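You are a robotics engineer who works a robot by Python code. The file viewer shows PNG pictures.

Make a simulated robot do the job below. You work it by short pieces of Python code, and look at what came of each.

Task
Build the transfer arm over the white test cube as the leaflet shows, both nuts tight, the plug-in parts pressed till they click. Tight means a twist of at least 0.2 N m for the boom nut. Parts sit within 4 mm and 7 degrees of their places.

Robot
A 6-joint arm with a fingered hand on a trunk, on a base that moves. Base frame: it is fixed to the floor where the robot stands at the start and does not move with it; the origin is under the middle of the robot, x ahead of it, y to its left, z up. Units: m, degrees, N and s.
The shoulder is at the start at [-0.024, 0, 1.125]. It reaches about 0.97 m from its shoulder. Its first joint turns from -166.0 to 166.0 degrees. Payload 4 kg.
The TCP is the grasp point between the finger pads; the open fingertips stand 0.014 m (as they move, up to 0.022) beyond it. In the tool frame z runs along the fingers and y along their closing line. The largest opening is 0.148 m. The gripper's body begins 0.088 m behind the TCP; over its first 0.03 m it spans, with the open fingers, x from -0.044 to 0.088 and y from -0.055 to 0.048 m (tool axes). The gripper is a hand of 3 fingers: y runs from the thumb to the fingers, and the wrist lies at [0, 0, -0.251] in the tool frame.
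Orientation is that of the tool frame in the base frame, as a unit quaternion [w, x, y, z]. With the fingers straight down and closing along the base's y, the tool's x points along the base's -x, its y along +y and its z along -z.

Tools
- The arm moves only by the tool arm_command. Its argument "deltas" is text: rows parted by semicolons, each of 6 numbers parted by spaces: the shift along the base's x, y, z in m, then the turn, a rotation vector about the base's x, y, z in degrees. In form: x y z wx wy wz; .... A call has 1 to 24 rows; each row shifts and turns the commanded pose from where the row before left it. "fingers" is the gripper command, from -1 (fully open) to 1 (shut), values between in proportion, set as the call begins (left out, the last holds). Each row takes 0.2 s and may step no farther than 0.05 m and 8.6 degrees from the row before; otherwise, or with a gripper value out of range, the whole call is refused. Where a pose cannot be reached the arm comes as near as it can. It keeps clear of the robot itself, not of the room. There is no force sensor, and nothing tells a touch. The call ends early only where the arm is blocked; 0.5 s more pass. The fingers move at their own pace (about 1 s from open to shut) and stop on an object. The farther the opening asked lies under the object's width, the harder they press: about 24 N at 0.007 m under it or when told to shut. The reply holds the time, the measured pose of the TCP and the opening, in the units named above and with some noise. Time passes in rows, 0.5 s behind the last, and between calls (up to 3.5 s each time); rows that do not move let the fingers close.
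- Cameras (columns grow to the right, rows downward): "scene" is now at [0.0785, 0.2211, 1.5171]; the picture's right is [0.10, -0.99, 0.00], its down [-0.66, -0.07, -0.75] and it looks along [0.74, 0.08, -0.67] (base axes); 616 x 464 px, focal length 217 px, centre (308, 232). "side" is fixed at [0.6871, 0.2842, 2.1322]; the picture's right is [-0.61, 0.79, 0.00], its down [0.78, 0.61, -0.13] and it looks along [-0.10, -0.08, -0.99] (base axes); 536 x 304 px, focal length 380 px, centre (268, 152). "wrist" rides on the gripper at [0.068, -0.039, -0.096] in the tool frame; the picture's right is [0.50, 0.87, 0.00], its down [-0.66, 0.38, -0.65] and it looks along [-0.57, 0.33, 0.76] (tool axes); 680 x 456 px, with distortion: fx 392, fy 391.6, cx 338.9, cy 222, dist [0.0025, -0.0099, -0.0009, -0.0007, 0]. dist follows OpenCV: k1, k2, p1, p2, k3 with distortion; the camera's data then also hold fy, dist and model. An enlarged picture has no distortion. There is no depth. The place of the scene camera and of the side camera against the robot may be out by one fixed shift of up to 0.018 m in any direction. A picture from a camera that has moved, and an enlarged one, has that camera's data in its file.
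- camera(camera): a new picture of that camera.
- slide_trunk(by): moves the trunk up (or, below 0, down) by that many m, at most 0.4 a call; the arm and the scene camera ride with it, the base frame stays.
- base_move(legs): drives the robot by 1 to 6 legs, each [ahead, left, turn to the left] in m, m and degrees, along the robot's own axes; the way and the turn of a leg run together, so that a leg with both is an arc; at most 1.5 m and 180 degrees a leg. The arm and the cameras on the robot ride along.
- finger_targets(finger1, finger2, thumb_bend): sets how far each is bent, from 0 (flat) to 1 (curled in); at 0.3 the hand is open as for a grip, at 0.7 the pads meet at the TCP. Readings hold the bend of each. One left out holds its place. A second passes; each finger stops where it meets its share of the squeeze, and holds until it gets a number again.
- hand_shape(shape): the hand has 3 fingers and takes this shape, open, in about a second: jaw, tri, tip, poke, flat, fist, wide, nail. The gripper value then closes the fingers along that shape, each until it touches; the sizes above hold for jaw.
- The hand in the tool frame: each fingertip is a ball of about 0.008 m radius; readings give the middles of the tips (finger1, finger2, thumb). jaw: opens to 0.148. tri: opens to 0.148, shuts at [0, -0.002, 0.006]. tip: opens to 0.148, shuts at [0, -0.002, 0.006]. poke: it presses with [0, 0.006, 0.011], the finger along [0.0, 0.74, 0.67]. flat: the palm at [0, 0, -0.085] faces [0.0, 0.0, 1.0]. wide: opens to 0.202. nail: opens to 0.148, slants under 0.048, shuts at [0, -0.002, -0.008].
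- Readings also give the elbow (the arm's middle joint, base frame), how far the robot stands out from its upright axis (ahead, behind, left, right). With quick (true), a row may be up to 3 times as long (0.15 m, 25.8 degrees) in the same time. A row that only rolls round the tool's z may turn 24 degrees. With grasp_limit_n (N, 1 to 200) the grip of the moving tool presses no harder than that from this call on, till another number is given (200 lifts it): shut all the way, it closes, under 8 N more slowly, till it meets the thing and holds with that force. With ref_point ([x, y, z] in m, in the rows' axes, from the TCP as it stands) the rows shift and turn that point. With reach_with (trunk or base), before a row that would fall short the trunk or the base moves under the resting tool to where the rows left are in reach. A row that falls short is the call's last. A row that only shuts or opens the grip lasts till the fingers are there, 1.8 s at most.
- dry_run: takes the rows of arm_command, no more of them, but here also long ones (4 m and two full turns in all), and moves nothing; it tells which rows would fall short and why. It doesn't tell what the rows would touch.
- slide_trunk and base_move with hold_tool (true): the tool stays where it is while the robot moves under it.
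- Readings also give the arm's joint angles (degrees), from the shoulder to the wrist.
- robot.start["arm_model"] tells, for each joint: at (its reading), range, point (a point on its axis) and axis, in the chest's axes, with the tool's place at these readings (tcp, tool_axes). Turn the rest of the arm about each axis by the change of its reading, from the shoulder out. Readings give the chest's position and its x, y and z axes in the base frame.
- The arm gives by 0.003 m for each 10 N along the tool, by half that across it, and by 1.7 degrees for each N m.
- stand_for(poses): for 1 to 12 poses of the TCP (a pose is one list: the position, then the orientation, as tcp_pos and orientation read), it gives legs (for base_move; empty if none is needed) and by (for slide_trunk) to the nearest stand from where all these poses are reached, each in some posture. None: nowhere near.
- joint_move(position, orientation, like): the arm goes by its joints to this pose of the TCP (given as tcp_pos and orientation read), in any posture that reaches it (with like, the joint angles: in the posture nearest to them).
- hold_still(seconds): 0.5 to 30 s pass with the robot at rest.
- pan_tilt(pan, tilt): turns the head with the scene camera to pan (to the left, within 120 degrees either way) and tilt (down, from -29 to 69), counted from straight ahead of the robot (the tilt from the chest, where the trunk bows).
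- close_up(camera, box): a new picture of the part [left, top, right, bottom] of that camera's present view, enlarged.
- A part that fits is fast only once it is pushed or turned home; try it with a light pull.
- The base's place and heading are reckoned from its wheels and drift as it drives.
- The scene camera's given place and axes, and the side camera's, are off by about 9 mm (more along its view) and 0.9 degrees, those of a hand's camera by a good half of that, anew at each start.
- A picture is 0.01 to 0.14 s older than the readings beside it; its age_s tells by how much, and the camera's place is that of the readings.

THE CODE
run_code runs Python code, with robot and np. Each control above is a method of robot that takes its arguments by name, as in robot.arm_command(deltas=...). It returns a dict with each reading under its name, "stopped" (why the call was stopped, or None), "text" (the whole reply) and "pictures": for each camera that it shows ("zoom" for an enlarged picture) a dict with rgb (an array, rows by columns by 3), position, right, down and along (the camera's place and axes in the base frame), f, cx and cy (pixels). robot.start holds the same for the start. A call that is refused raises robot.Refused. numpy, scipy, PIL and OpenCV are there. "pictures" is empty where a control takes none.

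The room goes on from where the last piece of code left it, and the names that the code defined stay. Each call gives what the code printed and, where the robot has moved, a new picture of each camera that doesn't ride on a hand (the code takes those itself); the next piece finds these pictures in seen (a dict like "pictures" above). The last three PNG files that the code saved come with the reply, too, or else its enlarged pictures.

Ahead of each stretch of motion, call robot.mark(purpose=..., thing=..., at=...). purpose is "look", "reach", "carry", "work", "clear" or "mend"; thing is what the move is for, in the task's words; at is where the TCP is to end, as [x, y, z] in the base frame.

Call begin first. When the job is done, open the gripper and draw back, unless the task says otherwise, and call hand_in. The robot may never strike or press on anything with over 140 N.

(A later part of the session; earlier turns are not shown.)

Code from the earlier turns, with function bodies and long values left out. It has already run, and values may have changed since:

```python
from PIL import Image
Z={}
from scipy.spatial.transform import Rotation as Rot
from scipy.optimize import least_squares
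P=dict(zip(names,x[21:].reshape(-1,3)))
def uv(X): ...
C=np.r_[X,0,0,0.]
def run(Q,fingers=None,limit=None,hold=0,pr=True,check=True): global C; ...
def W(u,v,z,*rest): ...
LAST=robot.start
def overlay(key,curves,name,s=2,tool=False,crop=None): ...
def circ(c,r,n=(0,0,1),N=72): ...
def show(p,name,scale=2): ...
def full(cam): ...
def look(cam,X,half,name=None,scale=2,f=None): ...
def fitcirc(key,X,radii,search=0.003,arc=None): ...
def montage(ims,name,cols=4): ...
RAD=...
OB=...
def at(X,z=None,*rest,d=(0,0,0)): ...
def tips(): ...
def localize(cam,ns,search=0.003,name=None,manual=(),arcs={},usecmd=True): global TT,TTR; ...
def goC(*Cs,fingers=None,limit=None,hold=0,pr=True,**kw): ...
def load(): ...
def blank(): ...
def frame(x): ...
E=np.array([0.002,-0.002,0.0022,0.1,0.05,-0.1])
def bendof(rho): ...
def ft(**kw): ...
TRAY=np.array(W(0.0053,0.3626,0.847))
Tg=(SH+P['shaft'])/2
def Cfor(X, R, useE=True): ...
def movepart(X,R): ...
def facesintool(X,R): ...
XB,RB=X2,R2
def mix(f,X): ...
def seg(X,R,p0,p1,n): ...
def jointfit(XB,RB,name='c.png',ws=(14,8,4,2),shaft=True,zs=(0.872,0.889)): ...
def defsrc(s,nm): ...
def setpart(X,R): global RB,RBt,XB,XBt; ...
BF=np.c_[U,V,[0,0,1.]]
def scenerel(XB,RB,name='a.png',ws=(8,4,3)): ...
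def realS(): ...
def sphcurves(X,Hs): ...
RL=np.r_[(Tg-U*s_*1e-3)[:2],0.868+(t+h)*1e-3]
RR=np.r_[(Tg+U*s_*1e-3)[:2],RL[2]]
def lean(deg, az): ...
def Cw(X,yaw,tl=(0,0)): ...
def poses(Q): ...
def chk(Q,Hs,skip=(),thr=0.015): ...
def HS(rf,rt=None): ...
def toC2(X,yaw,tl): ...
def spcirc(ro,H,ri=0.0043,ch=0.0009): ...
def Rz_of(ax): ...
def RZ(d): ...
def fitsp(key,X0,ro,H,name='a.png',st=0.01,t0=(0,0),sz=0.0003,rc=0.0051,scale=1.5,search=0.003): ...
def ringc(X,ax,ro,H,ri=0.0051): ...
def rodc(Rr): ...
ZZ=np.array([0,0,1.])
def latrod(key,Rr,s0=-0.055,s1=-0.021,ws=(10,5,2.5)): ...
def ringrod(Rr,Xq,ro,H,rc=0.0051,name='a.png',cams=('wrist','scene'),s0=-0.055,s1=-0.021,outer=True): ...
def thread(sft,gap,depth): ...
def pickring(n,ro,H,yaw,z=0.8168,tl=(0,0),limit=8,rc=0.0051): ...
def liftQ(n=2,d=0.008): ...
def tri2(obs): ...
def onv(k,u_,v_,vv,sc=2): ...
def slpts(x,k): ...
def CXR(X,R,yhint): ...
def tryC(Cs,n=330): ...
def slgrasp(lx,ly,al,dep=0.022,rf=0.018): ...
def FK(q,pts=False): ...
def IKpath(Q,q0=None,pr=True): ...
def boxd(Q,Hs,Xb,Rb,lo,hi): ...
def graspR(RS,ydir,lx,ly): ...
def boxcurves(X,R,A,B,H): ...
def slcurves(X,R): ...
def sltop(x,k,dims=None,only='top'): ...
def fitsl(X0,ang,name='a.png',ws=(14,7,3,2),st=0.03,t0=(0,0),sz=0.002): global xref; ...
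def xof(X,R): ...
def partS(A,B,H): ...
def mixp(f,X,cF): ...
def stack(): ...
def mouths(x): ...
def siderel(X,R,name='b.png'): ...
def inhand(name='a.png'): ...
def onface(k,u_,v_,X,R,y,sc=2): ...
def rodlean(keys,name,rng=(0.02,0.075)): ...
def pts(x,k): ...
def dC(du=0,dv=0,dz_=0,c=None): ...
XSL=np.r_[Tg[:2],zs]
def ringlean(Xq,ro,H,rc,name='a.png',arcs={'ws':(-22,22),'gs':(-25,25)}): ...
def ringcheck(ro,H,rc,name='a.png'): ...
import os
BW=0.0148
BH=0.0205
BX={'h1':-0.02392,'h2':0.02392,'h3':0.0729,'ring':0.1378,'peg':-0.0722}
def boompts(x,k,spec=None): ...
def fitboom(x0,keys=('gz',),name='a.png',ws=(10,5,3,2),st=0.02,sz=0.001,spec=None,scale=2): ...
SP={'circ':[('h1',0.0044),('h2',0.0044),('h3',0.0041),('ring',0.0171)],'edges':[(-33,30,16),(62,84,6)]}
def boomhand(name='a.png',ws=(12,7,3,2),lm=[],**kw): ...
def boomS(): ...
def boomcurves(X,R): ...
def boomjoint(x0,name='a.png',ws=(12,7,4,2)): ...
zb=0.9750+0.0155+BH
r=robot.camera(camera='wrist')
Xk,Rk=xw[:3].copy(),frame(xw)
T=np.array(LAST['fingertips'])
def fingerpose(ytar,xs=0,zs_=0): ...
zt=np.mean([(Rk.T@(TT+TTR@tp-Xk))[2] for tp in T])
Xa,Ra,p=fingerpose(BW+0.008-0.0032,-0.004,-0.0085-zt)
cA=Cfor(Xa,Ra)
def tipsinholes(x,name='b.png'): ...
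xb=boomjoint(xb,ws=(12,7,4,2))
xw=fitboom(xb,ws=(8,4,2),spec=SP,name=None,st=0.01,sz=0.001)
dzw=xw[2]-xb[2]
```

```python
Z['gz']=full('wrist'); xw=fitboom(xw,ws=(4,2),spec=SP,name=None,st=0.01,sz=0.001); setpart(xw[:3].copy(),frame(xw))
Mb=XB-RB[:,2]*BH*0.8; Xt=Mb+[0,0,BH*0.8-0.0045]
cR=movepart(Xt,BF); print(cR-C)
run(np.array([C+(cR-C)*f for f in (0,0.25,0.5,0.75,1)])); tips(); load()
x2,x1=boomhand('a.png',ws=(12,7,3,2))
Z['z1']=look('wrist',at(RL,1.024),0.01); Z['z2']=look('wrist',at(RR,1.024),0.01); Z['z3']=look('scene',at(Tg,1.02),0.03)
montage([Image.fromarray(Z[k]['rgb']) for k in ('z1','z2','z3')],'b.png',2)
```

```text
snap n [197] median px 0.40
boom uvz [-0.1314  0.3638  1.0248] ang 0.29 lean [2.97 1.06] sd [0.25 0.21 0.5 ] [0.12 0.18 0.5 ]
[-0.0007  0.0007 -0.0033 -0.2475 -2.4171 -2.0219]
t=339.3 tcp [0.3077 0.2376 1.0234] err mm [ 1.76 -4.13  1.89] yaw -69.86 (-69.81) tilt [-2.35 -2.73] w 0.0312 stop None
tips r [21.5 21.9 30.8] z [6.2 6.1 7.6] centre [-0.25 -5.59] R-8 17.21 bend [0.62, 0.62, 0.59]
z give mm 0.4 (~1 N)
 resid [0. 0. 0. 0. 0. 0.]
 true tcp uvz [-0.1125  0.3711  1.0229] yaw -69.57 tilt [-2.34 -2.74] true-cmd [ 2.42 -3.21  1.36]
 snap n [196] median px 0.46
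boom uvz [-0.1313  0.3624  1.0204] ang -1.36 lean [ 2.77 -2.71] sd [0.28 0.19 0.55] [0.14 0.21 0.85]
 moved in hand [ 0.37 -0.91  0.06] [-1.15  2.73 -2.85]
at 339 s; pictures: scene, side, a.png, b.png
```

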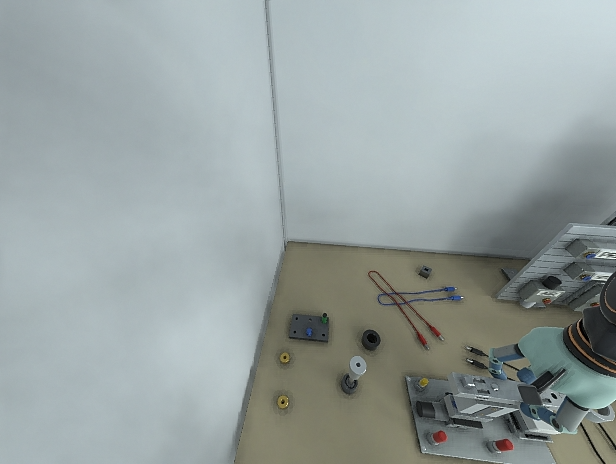

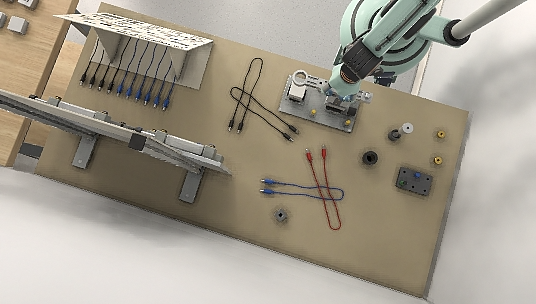

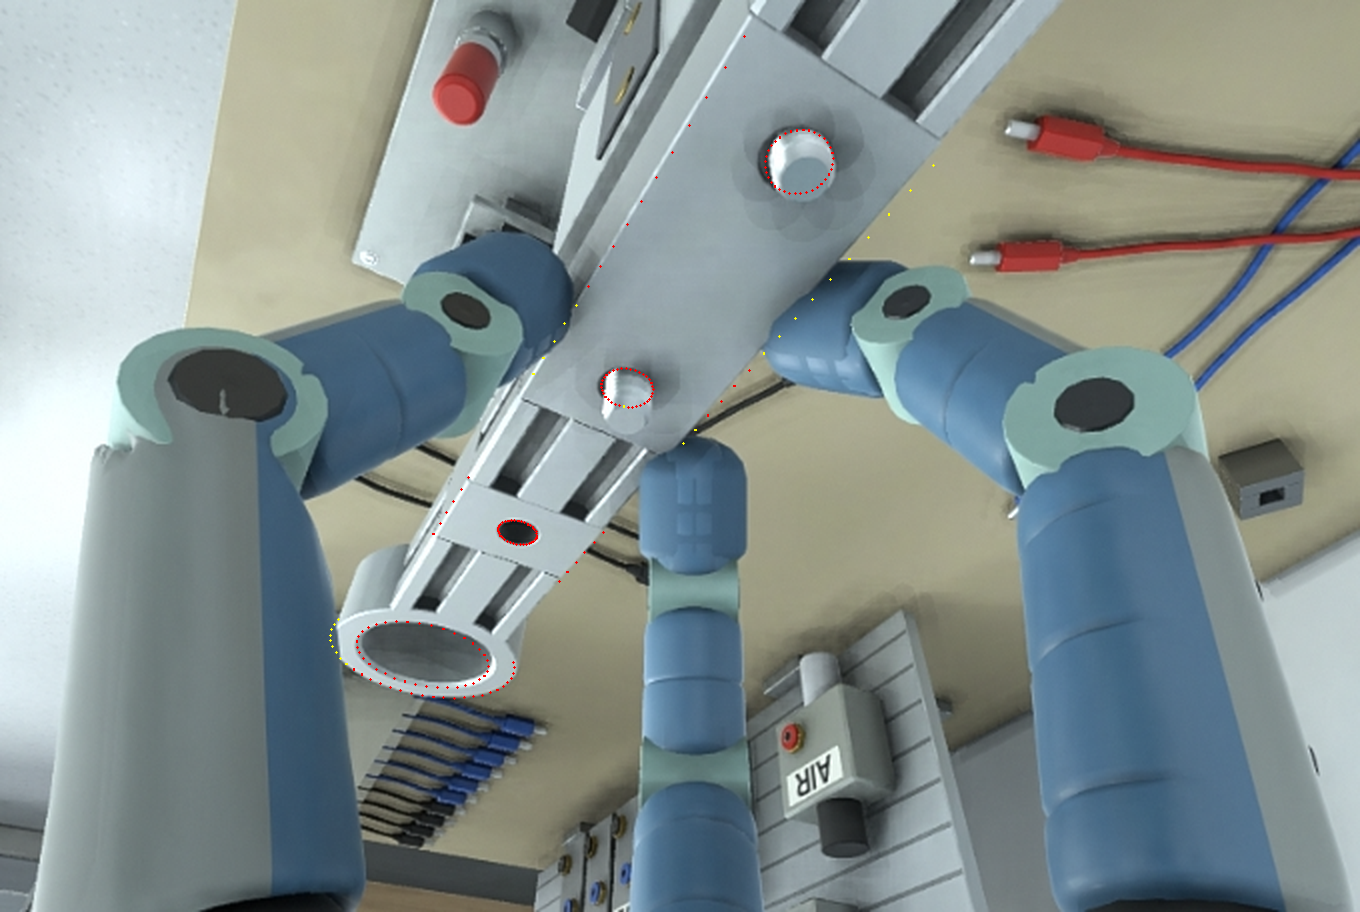

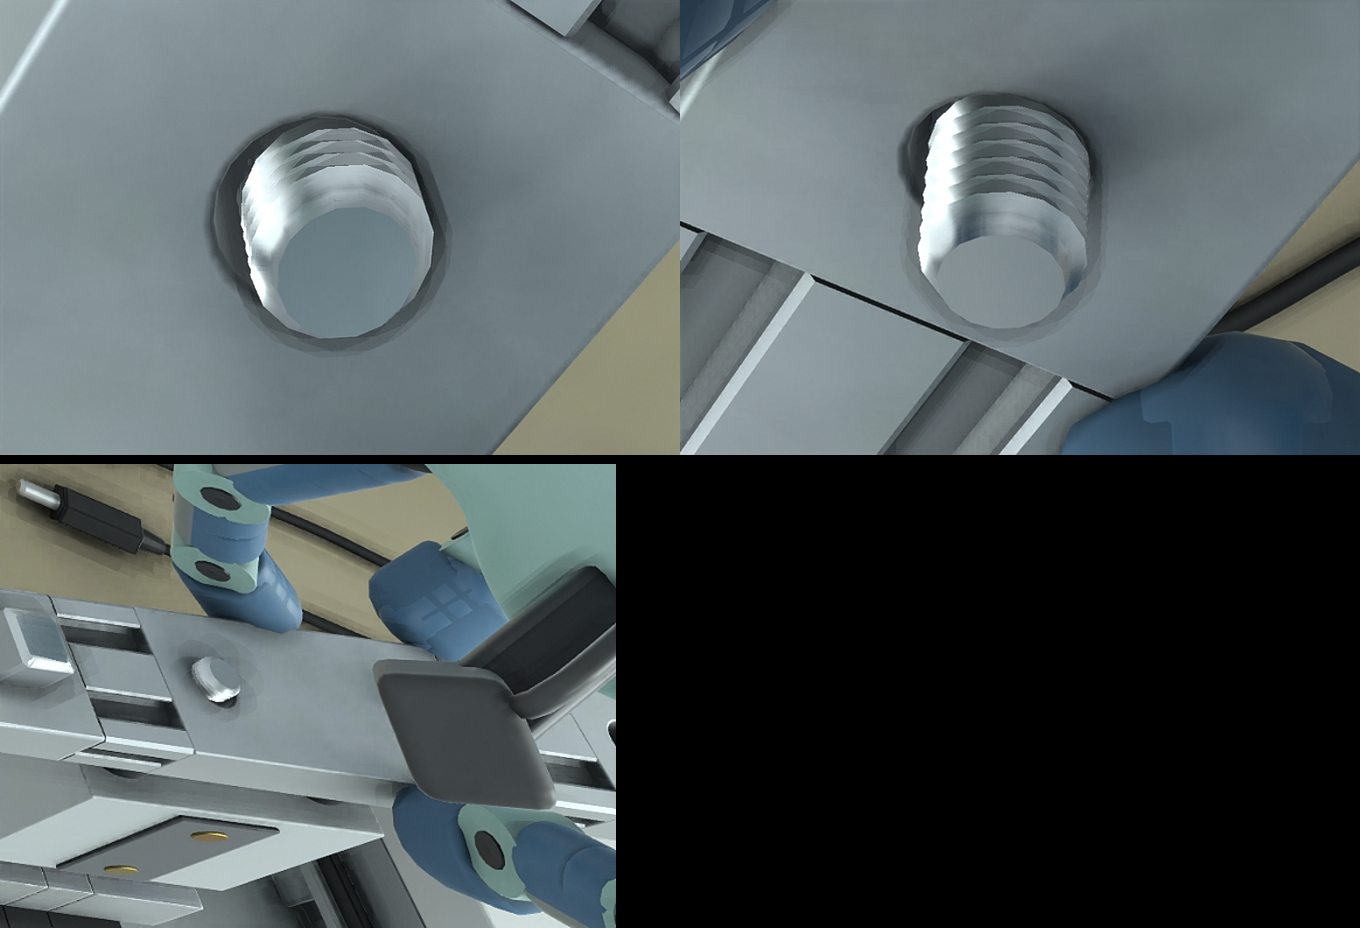

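```python
goC(dC(0,0,-0.0125),step=0.004); tips(); load(); localize('wrist',[])
Z['gz']=full('wrist'); xw=fitboom(np.r_[Tg[:2],zb,0,0,0],ws=(12,7,3,2),spec=SP,name='a.png',st=0.02,sz=0.002); facesintool(xw[:3],frame(xw))
Z['z3']=look('scene',at(Tg,1.0),0.05,'b.png',2)
```

```text
t=340.8 tcp [0.3084 0.2389 1.0119] err mm [ 2.45 -2.85  2.88] yaw -69.90 (-69.81) tilt [-2.27 -2.62] w 0.0297 stop None
tips r [19.9 21.6 30.8] z [7.4 8.2 8.7] centre [-0.91 -6.36] R-8 16.47 bend [0.63, 0.62, 0.61]
z give mm 1.3 (~4 N)
 resid [-0.  0. -0.  0.  0.  0.]
 true tcp uvz [-0.1131  0.3715  1.0109] yaw -69.62 tilt [-2.26 -2.63] true-cmd [ 2.61 -2.5   1.88]
 snap n [186] median px 0.54
boom uvz [-0.1311  0.3618  1.0111] ang -0.96 lean [ 0.58 -0.05] sd [0.29 0.22 0.64] [0.12 0.3  0.83]
tips in block [[1.0, 20.2, -8.2], [37.3, 20.3, -6.7], [18.3, -20.6, -9.6]] wrist dir [-0.063 -0.029  0.998]
at 341 s; pictures: scene, side, a.png, b.png
```

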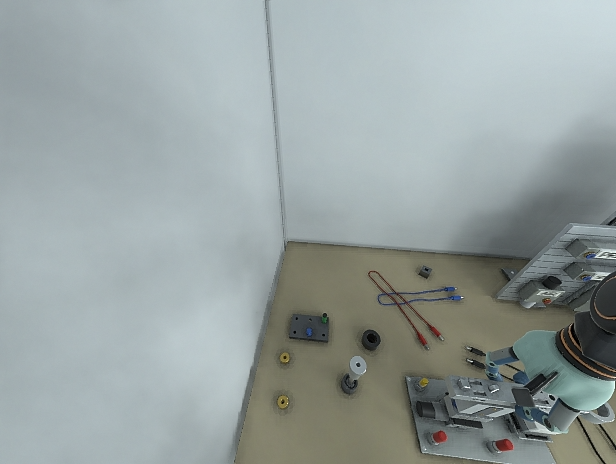

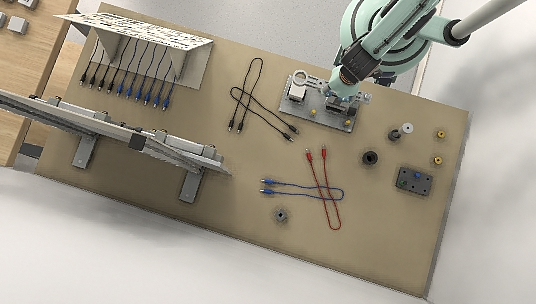

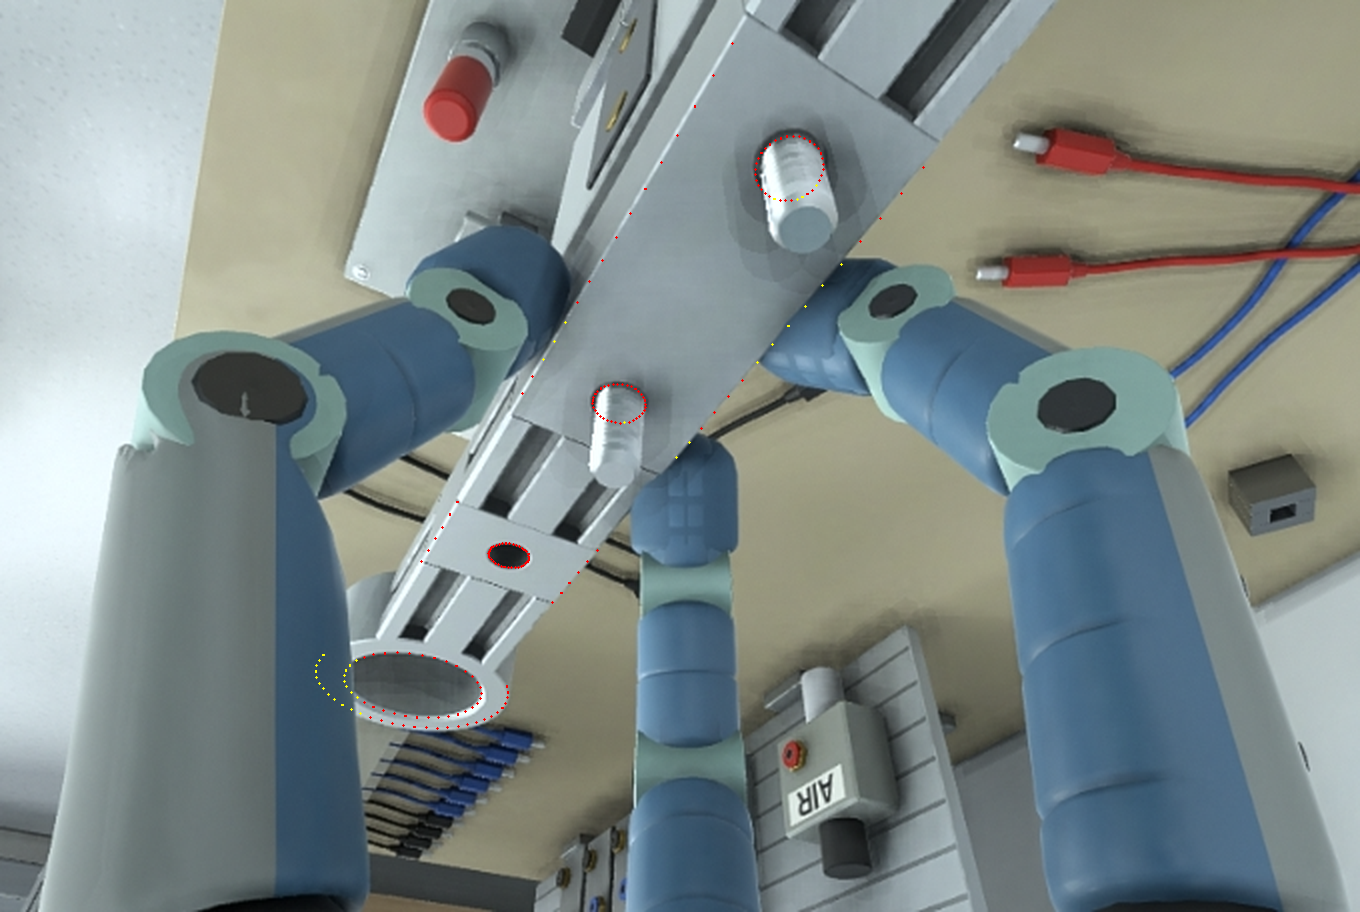

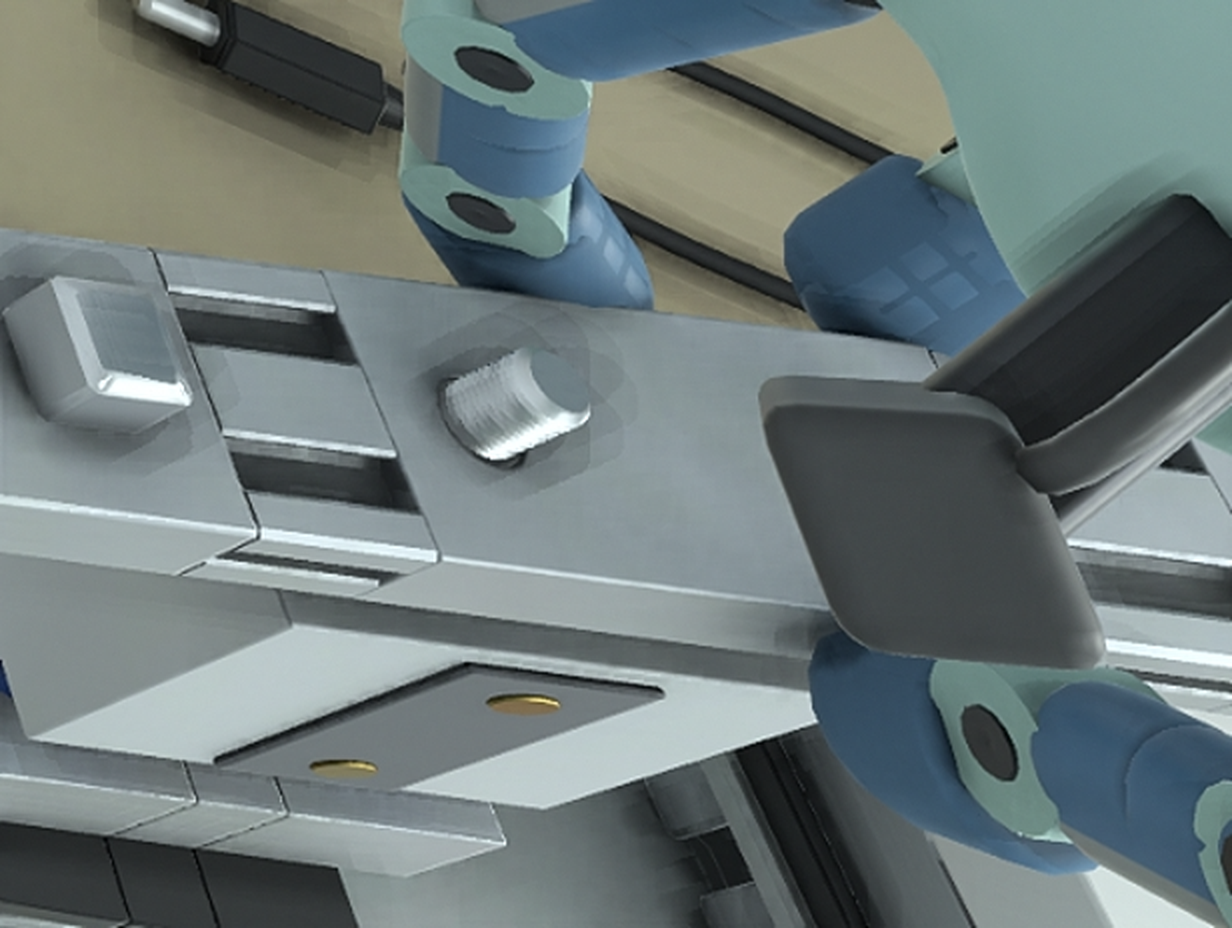

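```python
xb=boomjoint(xw,ws=(10,6,3,2)); print('ring',uv(xb[:3]+frame(xb)[:,0]*BX['ring']),'tray',uv(np.array(TRAY)) if 'TRAY' in globals() else None)
Z['z3']=look('side',at(Tg,0.92),0.07); overlay('z3',stack()+slcurves(XSL+[0,0,0.0005],BF),'b.png',2.5)
```

```text
snap n [183, 81, 79] median px 0.53
ang -0.84 lean [0.52 0.4 ] camoff [ 0.06 -0.14  0.18] sd [0.1  0.12 0.21] [0.05 0.14 0.25]
 mouth h1 [  1.16  -0.59 -35.8 ]
 mouth h2 [  1.16  -1.29 -36.22]
ring [0.0069 0.3597 1.0099] tray [0.0053 0.3626 0.847 ]
at 341 s; pictures: a.png, b.png
```

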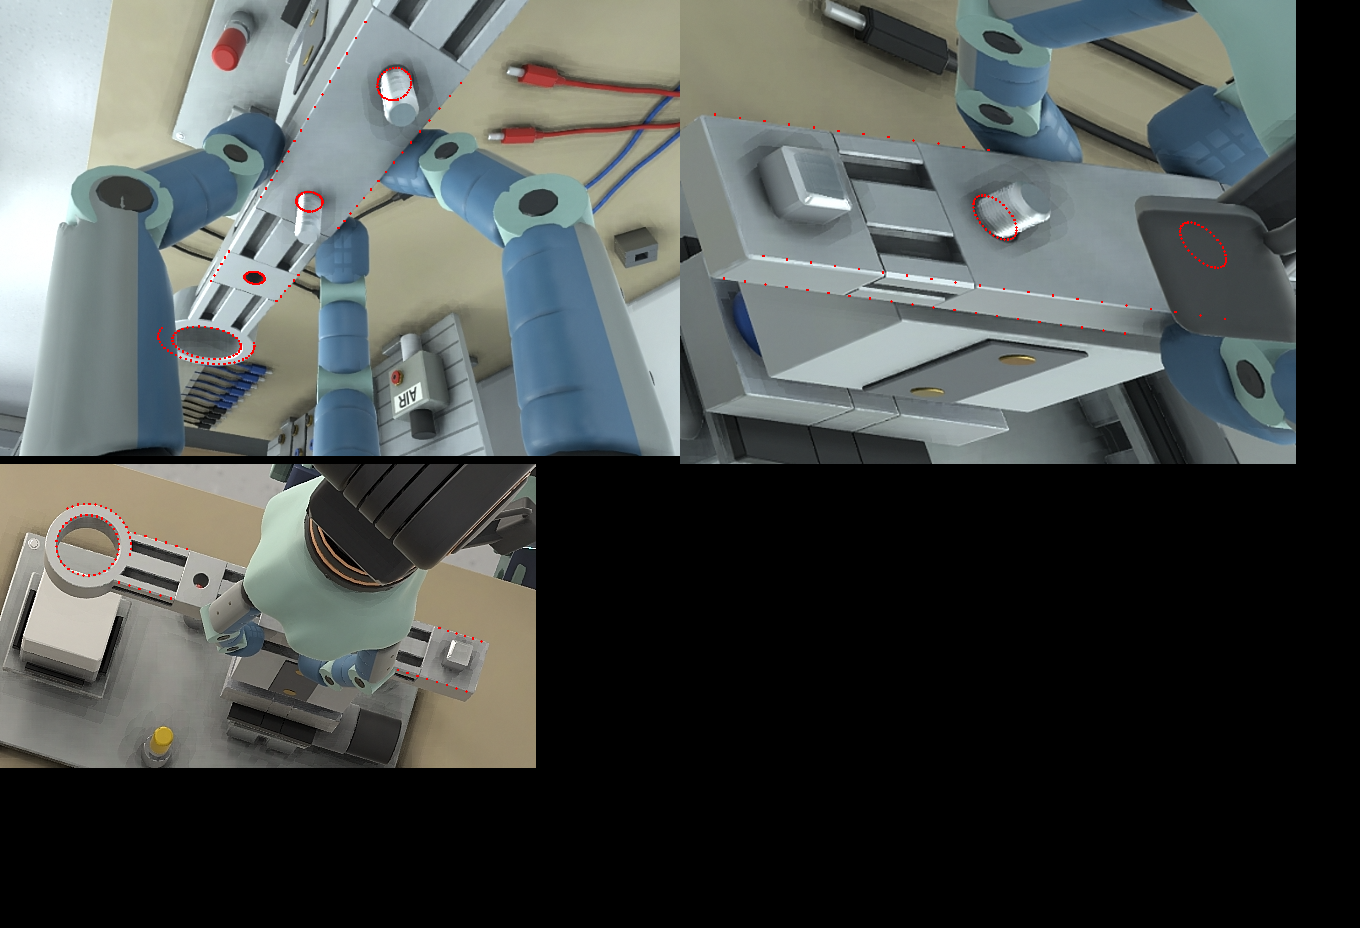

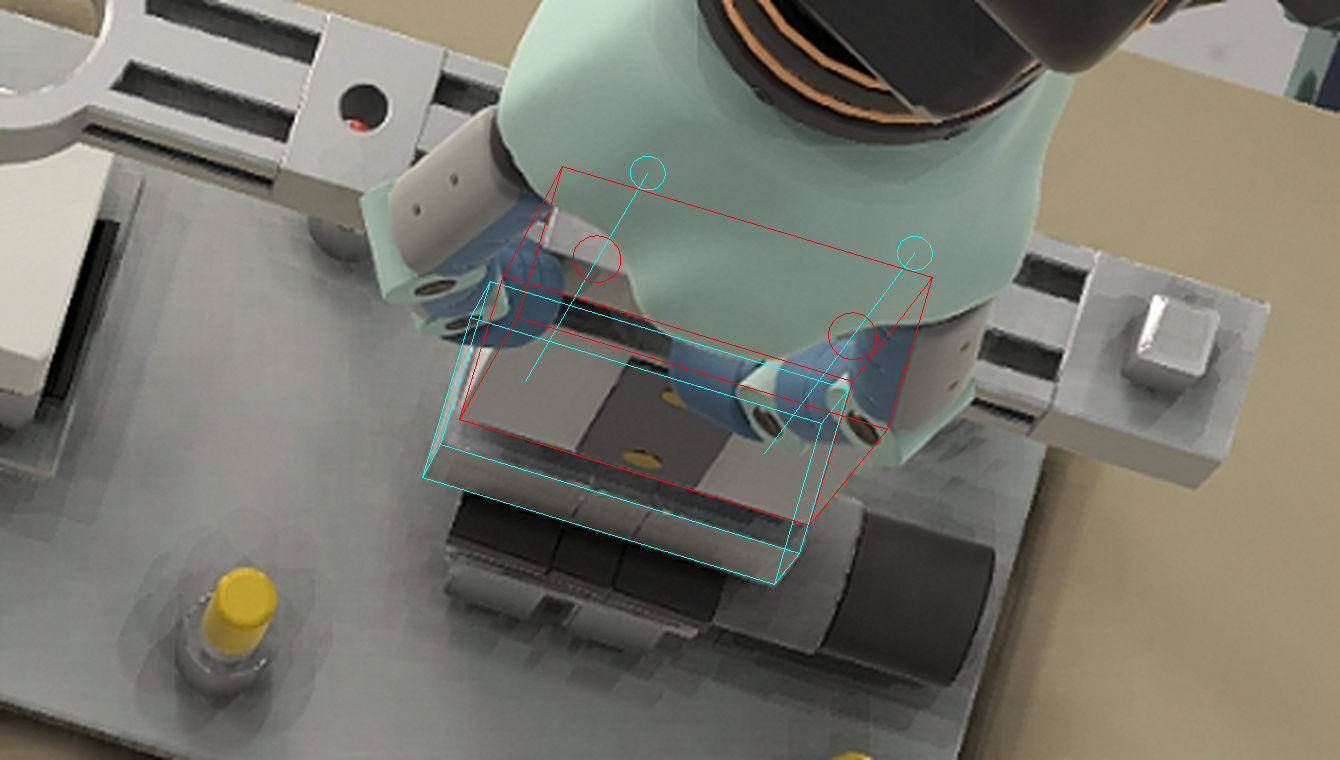

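```python
import inspect
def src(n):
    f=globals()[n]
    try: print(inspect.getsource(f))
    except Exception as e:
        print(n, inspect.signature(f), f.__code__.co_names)
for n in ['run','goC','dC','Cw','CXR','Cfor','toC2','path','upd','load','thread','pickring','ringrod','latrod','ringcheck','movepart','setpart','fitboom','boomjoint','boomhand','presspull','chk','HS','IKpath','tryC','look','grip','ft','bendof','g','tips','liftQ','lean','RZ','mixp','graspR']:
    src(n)
print(C,E)
blank()
```

```text
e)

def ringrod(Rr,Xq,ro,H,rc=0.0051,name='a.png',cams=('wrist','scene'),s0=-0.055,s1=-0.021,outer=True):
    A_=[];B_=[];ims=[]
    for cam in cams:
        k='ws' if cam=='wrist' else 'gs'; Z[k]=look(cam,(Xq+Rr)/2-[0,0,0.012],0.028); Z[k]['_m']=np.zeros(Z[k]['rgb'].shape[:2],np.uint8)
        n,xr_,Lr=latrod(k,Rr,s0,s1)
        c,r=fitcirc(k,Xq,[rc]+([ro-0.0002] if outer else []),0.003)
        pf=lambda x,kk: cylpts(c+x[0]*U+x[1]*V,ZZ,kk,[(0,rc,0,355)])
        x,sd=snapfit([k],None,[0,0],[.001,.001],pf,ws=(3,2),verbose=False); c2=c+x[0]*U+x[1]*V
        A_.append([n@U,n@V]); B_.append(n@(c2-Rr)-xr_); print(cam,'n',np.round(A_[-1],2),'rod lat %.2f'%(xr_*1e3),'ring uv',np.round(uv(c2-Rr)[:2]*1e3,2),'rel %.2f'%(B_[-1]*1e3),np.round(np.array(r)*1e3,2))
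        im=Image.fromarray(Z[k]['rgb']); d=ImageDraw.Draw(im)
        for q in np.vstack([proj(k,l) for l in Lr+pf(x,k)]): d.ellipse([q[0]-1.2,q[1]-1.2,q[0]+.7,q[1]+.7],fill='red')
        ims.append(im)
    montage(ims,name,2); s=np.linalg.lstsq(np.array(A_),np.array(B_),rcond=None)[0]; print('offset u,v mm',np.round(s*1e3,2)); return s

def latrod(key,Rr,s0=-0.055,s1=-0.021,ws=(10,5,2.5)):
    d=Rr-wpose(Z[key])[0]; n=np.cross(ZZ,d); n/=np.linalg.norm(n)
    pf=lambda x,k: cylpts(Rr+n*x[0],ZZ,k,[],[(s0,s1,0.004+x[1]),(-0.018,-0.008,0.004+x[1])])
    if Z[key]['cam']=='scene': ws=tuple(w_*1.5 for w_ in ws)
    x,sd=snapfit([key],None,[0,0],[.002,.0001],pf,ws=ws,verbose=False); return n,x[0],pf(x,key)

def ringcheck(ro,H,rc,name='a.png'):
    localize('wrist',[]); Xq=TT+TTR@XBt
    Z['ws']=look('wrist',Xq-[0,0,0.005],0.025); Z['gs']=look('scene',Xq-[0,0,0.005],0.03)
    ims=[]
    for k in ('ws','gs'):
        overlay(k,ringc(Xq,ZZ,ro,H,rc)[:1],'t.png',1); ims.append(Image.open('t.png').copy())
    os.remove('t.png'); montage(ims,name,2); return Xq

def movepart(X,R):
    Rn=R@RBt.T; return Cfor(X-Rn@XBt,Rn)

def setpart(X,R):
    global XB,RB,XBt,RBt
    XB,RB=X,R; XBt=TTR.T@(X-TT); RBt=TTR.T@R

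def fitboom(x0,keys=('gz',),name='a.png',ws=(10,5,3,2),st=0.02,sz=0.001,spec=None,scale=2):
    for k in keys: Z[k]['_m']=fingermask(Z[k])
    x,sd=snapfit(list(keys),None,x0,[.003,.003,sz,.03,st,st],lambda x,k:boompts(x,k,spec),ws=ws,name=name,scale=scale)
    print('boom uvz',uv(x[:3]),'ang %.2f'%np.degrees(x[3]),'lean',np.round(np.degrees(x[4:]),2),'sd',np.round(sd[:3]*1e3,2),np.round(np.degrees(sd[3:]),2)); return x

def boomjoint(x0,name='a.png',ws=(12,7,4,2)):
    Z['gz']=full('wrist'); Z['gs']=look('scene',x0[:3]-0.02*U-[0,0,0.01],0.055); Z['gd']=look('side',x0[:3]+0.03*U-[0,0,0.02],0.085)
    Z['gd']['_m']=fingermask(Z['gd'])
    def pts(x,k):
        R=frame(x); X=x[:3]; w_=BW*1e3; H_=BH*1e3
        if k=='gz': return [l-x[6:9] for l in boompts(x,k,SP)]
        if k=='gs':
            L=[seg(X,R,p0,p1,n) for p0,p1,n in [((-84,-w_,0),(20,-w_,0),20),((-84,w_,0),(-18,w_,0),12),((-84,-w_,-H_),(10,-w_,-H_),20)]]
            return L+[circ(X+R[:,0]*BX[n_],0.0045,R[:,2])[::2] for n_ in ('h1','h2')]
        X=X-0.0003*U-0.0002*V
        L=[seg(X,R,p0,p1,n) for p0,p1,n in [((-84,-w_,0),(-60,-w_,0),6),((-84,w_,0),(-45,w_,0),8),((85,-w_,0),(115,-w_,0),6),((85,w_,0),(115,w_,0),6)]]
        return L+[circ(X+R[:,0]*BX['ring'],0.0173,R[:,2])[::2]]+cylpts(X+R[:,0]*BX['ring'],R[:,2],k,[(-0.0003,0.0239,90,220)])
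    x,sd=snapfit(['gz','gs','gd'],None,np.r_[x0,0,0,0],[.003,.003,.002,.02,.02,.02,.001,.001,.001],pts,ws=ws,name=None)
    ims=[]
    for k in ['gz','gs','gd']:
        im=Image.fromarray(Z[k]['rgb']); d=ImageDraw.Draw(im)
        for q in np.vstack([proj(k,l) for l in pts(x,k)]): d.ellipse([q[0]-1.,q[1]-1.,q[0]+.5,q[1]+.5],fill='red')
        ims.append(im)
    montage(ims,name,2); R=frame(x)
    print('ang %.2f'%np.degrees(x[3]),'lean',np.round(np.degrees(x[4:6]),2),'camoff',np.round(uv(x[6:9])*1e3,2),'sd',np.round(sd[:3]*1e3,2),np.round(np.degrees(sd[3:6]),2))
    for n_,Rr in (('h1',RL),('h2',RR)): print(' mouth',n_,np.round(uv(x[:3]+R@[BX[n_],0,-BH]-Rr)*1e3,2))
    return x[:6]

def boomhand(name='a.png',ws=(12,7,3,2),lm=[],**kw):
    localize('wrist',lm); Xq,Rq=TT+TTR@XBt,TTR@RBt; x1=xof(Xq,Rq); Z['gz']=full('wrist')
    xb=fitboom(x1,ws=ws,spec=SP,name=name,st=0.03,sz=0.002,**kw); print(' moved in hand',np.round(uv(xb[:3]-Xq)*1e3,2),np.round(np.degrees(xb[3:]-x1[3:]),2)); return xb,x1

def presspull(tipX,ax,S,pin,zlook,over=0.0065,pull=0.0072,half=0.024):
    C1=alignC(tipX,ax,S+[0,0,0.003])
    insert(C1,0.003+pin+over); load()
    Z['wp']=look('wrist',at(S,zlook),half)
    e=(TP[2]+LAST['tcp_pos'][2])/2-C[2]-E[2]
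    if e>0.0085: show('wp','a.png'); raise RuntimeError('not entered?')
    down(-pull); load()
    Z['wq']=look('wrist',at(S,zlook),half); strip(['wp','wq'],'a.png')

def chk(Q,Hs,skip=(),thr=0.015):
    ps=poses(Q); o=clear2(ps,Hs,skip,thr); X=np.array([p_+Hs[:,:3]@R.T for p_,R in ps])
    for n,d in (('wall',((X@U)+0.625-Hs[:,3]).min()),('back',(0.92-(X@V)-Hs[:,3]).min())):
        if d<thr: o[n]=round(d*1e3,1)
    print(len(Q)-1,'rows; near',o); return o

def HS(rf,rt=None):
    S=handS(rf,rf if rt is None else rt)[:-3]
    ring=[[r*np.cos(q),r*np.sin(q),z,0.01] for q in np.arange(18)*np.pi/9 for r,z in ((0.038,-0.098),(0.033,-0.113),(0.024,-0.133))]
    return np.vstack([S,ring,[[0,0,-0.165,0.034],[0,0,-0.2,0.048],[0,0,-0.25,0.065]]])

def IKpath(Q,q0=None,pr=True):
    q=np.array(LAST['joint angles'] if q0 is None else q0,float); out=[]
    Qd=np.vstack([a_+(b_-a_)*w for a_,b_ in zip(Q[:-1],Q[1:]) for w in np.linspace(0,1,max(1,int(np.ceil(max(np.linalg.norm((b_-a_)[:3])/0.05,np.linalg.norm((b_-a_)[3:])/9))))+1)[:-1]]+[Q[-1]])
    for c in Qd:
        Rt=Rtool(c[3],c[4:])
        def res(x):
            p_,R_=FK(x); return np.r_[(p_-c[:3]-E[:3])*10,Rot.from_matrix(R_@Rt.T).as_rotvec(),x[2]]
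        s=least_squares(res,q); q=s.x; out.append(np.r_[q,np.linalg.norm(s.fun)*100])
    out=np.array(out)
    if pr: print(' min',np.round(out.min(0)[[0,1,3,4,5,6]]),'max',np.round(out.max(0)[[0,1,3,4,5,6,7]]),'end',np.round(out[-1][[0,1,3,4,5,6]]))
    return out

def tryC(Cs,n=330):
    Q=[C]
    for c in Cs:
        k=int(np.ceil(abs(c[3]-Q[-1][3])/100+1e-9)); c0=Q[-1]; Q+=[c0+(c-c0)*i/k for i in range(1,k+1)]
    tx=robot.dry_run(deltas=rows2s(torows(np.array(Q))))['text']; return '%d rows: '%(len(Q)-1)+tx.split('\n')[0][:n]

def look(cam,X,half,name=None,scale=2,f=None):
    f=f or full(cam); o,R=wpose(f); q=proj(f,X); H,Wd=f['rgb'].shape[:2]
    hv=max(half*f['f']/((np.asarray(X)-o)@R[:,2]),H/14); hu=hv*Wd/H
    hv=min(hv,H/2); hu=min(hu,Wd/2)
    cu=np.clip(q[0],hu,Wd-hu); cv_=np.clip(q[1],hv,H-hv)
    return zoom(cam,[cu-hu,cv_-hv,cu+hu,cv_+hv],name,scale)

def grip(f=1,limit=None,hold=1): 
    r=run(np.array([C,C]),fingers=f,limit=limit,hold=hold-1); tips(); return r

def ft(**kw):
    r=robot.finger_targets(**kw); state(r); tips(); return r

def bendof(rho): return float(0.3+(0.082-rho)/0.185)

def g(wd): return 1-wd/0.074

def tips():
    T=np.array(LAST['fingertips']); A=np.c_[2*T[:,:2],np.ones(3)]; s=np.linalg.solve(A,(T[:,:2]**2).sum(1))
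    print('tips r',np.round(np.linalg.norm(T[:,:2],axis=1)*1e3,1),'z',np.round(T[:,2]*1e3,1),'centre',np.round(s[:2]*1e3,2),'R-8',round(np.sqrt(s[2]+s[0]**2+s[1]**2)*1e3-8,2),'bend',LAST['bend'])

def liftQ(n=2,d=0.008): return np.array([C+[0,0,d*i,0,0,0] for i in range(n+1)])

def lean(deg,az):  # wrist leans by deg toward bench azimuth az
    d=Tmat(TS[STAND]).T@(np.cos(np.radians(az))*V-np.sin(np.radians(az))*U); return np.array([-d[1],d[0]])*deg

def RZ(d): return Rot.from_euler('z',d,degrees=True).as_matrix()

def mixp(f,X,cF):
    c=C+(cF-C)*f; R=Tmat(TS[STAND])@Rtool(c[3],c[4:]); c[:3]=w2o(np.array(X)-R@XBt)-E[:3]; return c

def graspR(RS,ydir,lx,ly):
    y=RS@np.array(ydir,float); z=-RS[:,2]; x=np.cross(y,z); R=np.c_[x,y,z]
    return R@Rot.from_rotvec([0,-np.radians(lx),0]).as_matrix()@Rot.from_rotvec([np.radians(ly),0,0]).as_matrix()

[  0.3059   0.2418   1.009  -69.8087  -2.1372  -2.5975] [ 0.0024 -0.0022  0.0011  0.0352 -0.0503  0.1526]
at 341 s; pictures: n.png
```

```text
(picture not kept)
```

```python
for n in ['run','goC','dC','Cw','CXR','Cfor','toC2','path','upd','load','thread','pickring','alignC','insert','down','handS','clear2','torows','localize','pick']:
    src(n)
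blank()
```

```text
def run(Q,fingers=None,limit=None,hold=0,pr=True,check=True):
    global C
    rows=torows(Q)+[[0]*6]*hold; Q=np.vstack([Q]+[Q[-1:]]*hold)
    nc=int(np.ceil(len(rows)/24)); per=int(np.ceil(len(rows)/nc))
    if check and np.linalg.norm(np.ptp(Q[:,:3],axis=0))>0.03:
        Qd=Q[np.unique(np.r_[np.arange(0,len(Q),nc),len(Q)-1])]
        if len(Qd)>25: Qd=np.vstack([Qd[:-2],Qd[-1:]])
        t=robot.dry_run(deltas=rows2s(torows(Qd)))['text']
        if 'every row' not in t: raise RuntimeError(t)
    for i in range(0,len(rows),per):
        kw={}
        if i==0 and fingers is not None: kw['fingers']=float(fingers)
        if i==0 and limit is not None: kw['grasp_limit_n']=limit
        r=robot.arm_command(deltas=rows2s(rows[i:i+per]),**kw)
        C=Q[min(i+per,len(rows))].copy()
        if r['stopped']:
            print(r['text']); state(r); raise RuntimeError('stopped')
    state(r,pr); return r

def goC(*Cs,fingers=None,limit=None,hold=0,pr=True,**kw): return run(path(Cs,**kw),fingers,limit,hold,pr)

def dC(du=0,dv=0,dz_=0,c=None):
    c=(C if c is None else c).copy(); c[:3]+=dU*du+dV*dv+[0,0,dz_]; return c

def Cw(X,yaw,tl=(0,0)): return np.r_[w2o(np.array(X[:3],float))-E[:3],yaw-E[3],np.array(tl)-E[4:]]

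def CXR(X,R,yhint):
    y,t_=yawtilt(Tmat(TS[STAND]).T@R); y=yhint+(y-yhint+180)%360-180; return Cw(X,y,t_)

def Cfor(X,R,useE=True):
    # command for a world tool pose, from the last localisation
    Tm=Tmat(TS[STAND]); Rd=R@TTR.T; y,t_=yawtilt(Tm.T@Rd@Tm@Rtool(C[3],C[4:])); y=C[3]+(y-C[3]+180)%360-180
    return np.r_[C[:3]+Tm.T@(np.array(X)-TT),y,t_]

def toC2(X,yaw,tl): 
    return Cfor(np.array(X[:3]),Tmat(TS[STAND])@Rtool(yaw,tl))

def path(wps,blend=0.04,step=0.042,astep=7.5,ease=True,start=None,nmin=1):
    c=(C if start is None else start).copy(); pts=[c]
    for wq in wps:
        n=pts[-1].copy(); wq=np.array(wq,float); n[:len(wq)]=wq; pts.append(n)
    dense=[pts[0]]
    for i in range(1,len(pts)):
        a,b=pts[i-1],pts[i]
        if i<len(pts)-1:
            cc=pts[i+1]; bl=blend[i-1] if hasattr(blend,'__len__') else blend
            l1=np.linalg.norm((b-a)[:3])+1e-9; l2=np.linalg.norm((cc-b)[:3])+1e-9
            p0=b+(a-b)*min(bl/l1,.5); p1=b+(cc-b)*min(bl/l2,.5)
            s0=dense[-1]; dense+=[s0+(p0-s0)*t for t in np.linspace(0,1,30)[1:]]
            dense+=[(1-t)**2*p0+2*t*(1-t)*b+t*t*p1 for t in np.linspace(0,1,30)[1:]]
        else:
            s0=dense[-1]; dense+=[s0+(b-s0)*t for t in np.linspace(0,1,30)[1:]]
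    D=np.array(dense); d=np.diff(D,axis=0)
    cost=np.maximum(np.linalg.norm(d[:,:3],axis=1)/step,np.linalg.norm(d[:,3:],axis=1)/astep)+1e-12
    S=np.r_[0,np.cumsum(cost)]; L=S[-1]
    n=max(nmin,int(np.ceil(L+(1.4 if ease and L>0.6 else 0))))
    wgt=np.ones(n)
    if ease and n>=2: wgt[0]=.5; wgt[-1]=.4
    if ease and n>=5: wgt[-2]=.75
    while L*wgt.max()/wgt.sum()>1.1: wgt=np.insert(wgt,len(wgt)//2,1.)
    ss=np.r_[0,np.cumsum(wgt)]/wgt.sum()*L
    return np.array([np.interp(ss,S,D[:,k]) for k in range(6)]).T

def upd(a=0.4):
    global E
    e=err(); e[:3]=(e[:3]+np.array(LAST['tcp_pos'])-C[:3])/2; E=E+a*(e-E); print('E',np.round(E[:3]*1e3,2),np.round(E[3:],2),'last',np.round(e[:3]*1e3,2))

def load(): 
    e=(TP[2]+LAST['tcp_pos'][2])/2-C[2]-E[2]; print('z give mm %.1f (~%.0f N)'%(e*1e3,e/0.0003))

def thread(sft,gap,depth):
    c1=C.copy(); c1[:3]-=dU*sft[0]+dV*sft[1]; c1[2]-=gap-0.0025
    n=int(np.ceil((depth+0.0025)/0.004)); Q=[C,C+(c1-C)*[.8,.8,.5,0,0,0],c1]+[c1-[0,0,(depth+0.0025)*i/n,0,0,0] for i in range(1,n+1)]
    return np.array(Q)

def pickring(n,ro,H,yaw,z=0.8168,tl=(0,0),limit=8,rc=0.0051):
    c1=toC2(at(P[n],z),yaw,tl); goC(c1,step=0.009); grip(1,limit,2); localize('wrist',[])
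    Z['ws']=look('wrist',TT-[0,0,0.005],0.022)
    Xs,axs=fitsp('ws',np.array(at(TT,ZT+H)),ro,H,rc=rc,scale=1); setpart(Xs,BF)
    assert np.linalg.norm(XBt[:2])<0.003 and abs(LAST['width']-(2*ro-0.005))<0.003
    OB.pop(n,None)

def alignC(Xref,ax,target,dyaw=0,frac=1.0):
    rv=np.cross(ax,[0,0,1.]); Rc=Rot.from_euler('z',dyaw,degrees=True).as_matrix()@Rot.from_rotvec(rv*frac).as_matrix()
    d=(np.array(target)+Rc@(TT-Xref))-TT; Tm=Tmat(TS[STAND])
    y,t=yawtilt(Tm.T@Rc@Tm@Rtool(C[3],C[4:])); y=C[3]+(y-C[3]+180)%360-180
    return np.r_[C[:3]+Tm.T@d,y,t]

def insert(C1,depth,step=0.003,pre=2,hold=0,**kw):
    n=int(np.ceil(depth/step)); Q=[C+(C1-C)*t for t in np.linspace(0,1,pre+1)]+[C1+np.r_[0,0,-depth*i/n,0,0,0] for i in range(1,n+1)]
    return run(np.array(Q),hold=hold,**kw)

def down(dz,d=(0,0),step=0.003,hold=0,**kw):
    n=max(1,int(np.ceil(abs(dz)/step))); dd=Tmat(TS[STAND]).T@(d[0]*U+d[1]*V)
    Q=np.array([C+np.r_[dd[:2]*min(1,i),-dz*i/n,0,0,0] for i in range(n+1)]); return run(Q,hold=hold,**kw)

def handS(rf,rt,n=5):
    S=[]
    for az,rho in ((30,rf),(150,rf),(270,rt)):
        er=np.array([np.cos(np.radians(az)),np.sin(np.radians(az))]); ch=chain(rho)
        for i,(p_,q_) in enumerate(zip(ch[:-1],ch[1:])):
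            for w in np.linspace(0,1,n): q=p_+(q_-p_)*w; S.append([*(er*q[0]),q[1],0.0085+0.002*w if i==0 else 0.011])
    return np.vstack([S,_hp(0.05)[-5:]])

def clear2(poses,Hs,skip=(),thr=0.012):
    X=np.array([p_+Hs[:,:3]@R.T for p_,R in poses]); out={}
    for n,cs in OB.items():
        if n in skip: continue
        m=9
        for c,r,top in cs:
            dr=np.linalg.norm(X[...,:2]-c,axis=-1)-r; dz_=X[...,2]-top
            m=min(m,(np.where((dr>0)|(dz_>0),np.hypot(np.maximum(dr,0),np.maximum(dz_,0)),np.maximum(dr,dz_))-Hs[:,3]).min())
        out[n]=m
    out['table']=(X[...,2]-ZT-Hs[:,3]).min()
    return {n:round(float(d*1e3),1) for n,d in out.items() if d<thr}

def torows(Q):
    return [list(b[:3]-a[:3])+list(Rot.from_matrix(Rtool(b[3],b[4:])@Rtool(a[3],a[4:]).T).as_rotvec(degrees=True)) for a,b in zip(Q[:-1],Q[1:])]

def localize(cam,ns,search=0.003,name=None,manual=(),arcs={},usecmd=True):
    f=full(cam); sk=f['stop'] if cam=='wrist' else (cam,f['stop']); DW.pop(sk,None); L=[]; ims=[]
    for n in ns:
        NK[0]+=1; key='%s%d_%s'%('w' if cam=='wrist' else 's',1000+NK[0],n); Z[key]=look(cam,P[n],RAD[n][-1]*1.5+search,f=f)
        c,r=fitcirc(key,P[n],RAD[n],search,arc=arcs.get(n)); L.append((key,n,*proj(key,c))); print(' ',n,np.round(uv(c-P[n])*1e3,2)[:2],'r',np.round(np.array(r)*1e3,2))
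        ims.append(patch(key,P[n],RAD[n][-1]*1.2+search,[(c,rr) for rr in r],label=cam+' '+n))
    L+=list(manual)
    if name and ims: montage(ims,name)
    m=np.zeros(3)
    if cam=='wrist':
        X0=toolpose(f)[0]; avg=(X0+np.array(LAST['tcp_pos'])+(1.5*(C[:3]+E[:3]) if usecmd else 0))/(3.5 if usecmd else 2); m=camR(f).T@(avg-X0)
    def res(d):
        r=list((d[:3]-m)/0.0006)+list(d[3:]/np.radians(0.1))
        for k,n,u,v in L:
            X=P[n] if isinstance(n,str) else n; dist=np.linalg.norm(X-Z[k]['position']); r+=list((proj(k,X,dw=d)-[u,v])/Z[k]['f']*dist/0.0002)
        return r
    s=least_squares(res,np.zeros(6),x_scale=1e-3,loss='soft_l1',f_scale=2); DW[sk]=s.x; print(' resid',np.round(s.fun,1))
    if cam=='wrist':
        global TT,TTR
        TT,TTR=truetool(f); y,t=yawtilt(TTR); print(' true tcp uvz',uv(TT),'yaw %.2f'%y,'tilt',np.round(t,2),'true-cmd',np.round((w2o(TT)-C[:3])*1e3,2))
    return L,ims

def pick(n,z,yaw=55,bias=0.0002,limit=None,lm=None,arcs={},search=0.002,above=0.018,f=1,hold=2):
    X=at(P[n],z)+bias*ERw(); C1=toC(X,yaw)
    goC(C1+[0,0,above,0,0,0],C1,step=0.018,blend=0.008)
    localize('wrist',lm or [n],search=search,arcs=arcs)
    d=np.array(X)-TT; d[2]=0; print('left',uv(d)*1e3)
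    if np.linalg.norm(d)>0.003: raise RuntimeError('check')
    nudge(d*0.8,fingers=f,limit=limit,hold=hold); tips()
at 341 s; pictures: n.png
```

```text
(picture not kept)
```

```python
print(list(OB.keys())); print({k:np.round(uv(v),4) for k,v in P.items()}); print(RAD)
print(LAST.keys())
full('scene'); _=look('scene',W(-0.1,0.36,0.97),0.14,'a.png',1); _=look('side',W(-0.25,0.45,0.85),0.3,'b.png',1)
Z['tmp']=full('scene'); show('tmp','c.png')
```

```text
['stem', 'bush', 'green', 'bplug', 'shaft', 'gear', 'motor', 'tray', 'nut1', 'nut2', 'cw', 'redFL', 'yelBL', 'redFR', 'yelBR', 'cubeT', 'plateA', 'redplugs', 'baseplate', 'rodL', 'rodR', 'rblock', 'cup', 'panel', 'valves', 'slideB', 'blkR', 'blkL']
{'blk1': array([0.1314, 0.6203, 0.8179]), 'blk2': array([0.2869, 0.519 , 0.8179]), 'blueA': array([-0.3042,  0.4038,  0.8143]), 'blueB': array([-0.4818,  0.6473,  0.8143]), 'bplug': array([-0.4764,  0.5108,  0.8349]), 'bush': array([-0.3039,  0.5039,  0.8442]), 'cBL': array([-0.2131,  0.4254,  0.8113]), 'cBR': array([0.0445, 0.4251, 0.8113]), 'cFL': array([-0.2129,  0.2996,  0.8112]), 'cFR': array([0.0443, 0.2996, 0.8113]), 'cw': array([-0.0666,  0.7825,  0.8291]), 'green': array([-0.4345,  0.5529,  0.8526]), 'h1': array([-0.4241,  0.687 ,  0.8229]), 'h2': array([-0.4238,  0.7346,  0.823 ]), 'h3': array([-0.4237,  0.7837,  0.8229]), 'nut1': array([-0.5225,  0.3455,  0.8247]), 'nut2': array([-0.5343,  0.4388,  0.8247]), 'peg': array([-0.4241,  0.6386,  0.8355]), 'plate': array([-0.3349,  0.7764,  0.8109]), 'rblock': array([-0.0797,  0.628 ,  0.8287]), 'red1': array([-0.4351,  0.511 ,  0.8564]), 'red2': array([-0.5187,  0.5533,  0.8564]), 'ring': array([-0.4235,  0.8486,  0.8224]), 'rod1': array([-0.1037,  0.6331,  0.9593]), 'sBL': array([-0.1941,  0.4103,  0.8304]), 'sBR':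 array([-0.0704,  0.4102,  0.8304]), 'sFL': array([-0.1942,  0.3143,  0.8304]), 'sFR': array([-0.0705,  0.3144,  0.8305]), 'shaft': array([-0.1322,  0.3627,  0.8914]), 'sl1': array([0.0863, 0.6915, 0.8728]), 'sl2': array([0.1274, 0.6667, 0.8729]), 'stem': array([-0.3667,  0.3973,  0.9522]), 'washer': array([-0.2751,  0.3286,  0.8102]), 'yel1': array([-0.5187,  0.5109,  0.8448]), 'yel2': array([-0.4766,  0.5529,  0.845 ]), 'redFL': array([-0.1941,  0.3144,  0.8721]), 'yelBL': array([-0.1941,  0.4104,  0.8598]), 'redFR': array([-0.0705,  0.3145,  0.8722]), 'yelBR': array([-0.0704,  0.4103,  0.8597]), 'washer_old': array([-0.275 ,  0.3287,  0.8101]), 'washer2': array([-0.2746,  0.3313,  0.8101]), 'rodL': array([-0.1562,  0.3625,  1.0266]), 'rodR': array([-0.1083,  0.3625,  1.0266]), 'spL': array([-0.1562,  0.3625,  0.905 ]), 'spR': array([-0.1083,  0.3625,  0.905 ])}
{'sFL': [0.00415, 0.00895], 'sFR': [0.00415, 0.00895], 'sBL': [0.00415, 0.00895], 'sBR': [0.00415, 0.00895], 'washer': [0.0102, 0.0228], 'blueA': [0.0043, 0.009], 'blueB': [0.0051, 0.0088], 'bush': [0.0129, 0.024], 'nut1': [0.00425, 0.012], 'nut2': [0.00425, 0.012], 'stem': [0.0042, 0.017], 'blk1': [0.005, 0.0097], 'blk2': [0.005, 0.0097], 'ring': [0.0169, 0.0238], 'h1': [0.0044], 'h2': [0.0044], 'h3': [0.0041], 'sl1': [0.0043], 'sl2': [0.0043], 'red1': [0.0057], 'red2': [0.0057], 'yel1': [0.005], 'yel2': [0.005], 'bplug': [0.0064], 'green': [0.0064], 'cFL': [0.0036], 'washer2': [0.0102, 0.0228], 'redFL': [0.0063], 'redFR': [0.0063], 'yelBL': [0.0051], 'yelBR': [0.0051], 'rodL': [0.003], 'rodR': [0.003], 'cBR': [0.0036], 'cBL': [0.0036], 'spL': [0.0089], 'spR': [0.0089]}
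dict_keys(['stopped', 'text', 'clock', 'tcp_pos', 'orientation', 'width', 'shape', 'bend', 'fingertips', 'joint angles', 'elbow', "joints allow a turn about the tool's z of", 'trunk travel left (down, up)', 'robot x, y, heading', 'stands out', 'chest position', 'chest axes', 'head pan, tilt', 'pictures'])
at 341 s; pictures: a.png, b.png, c.png
```

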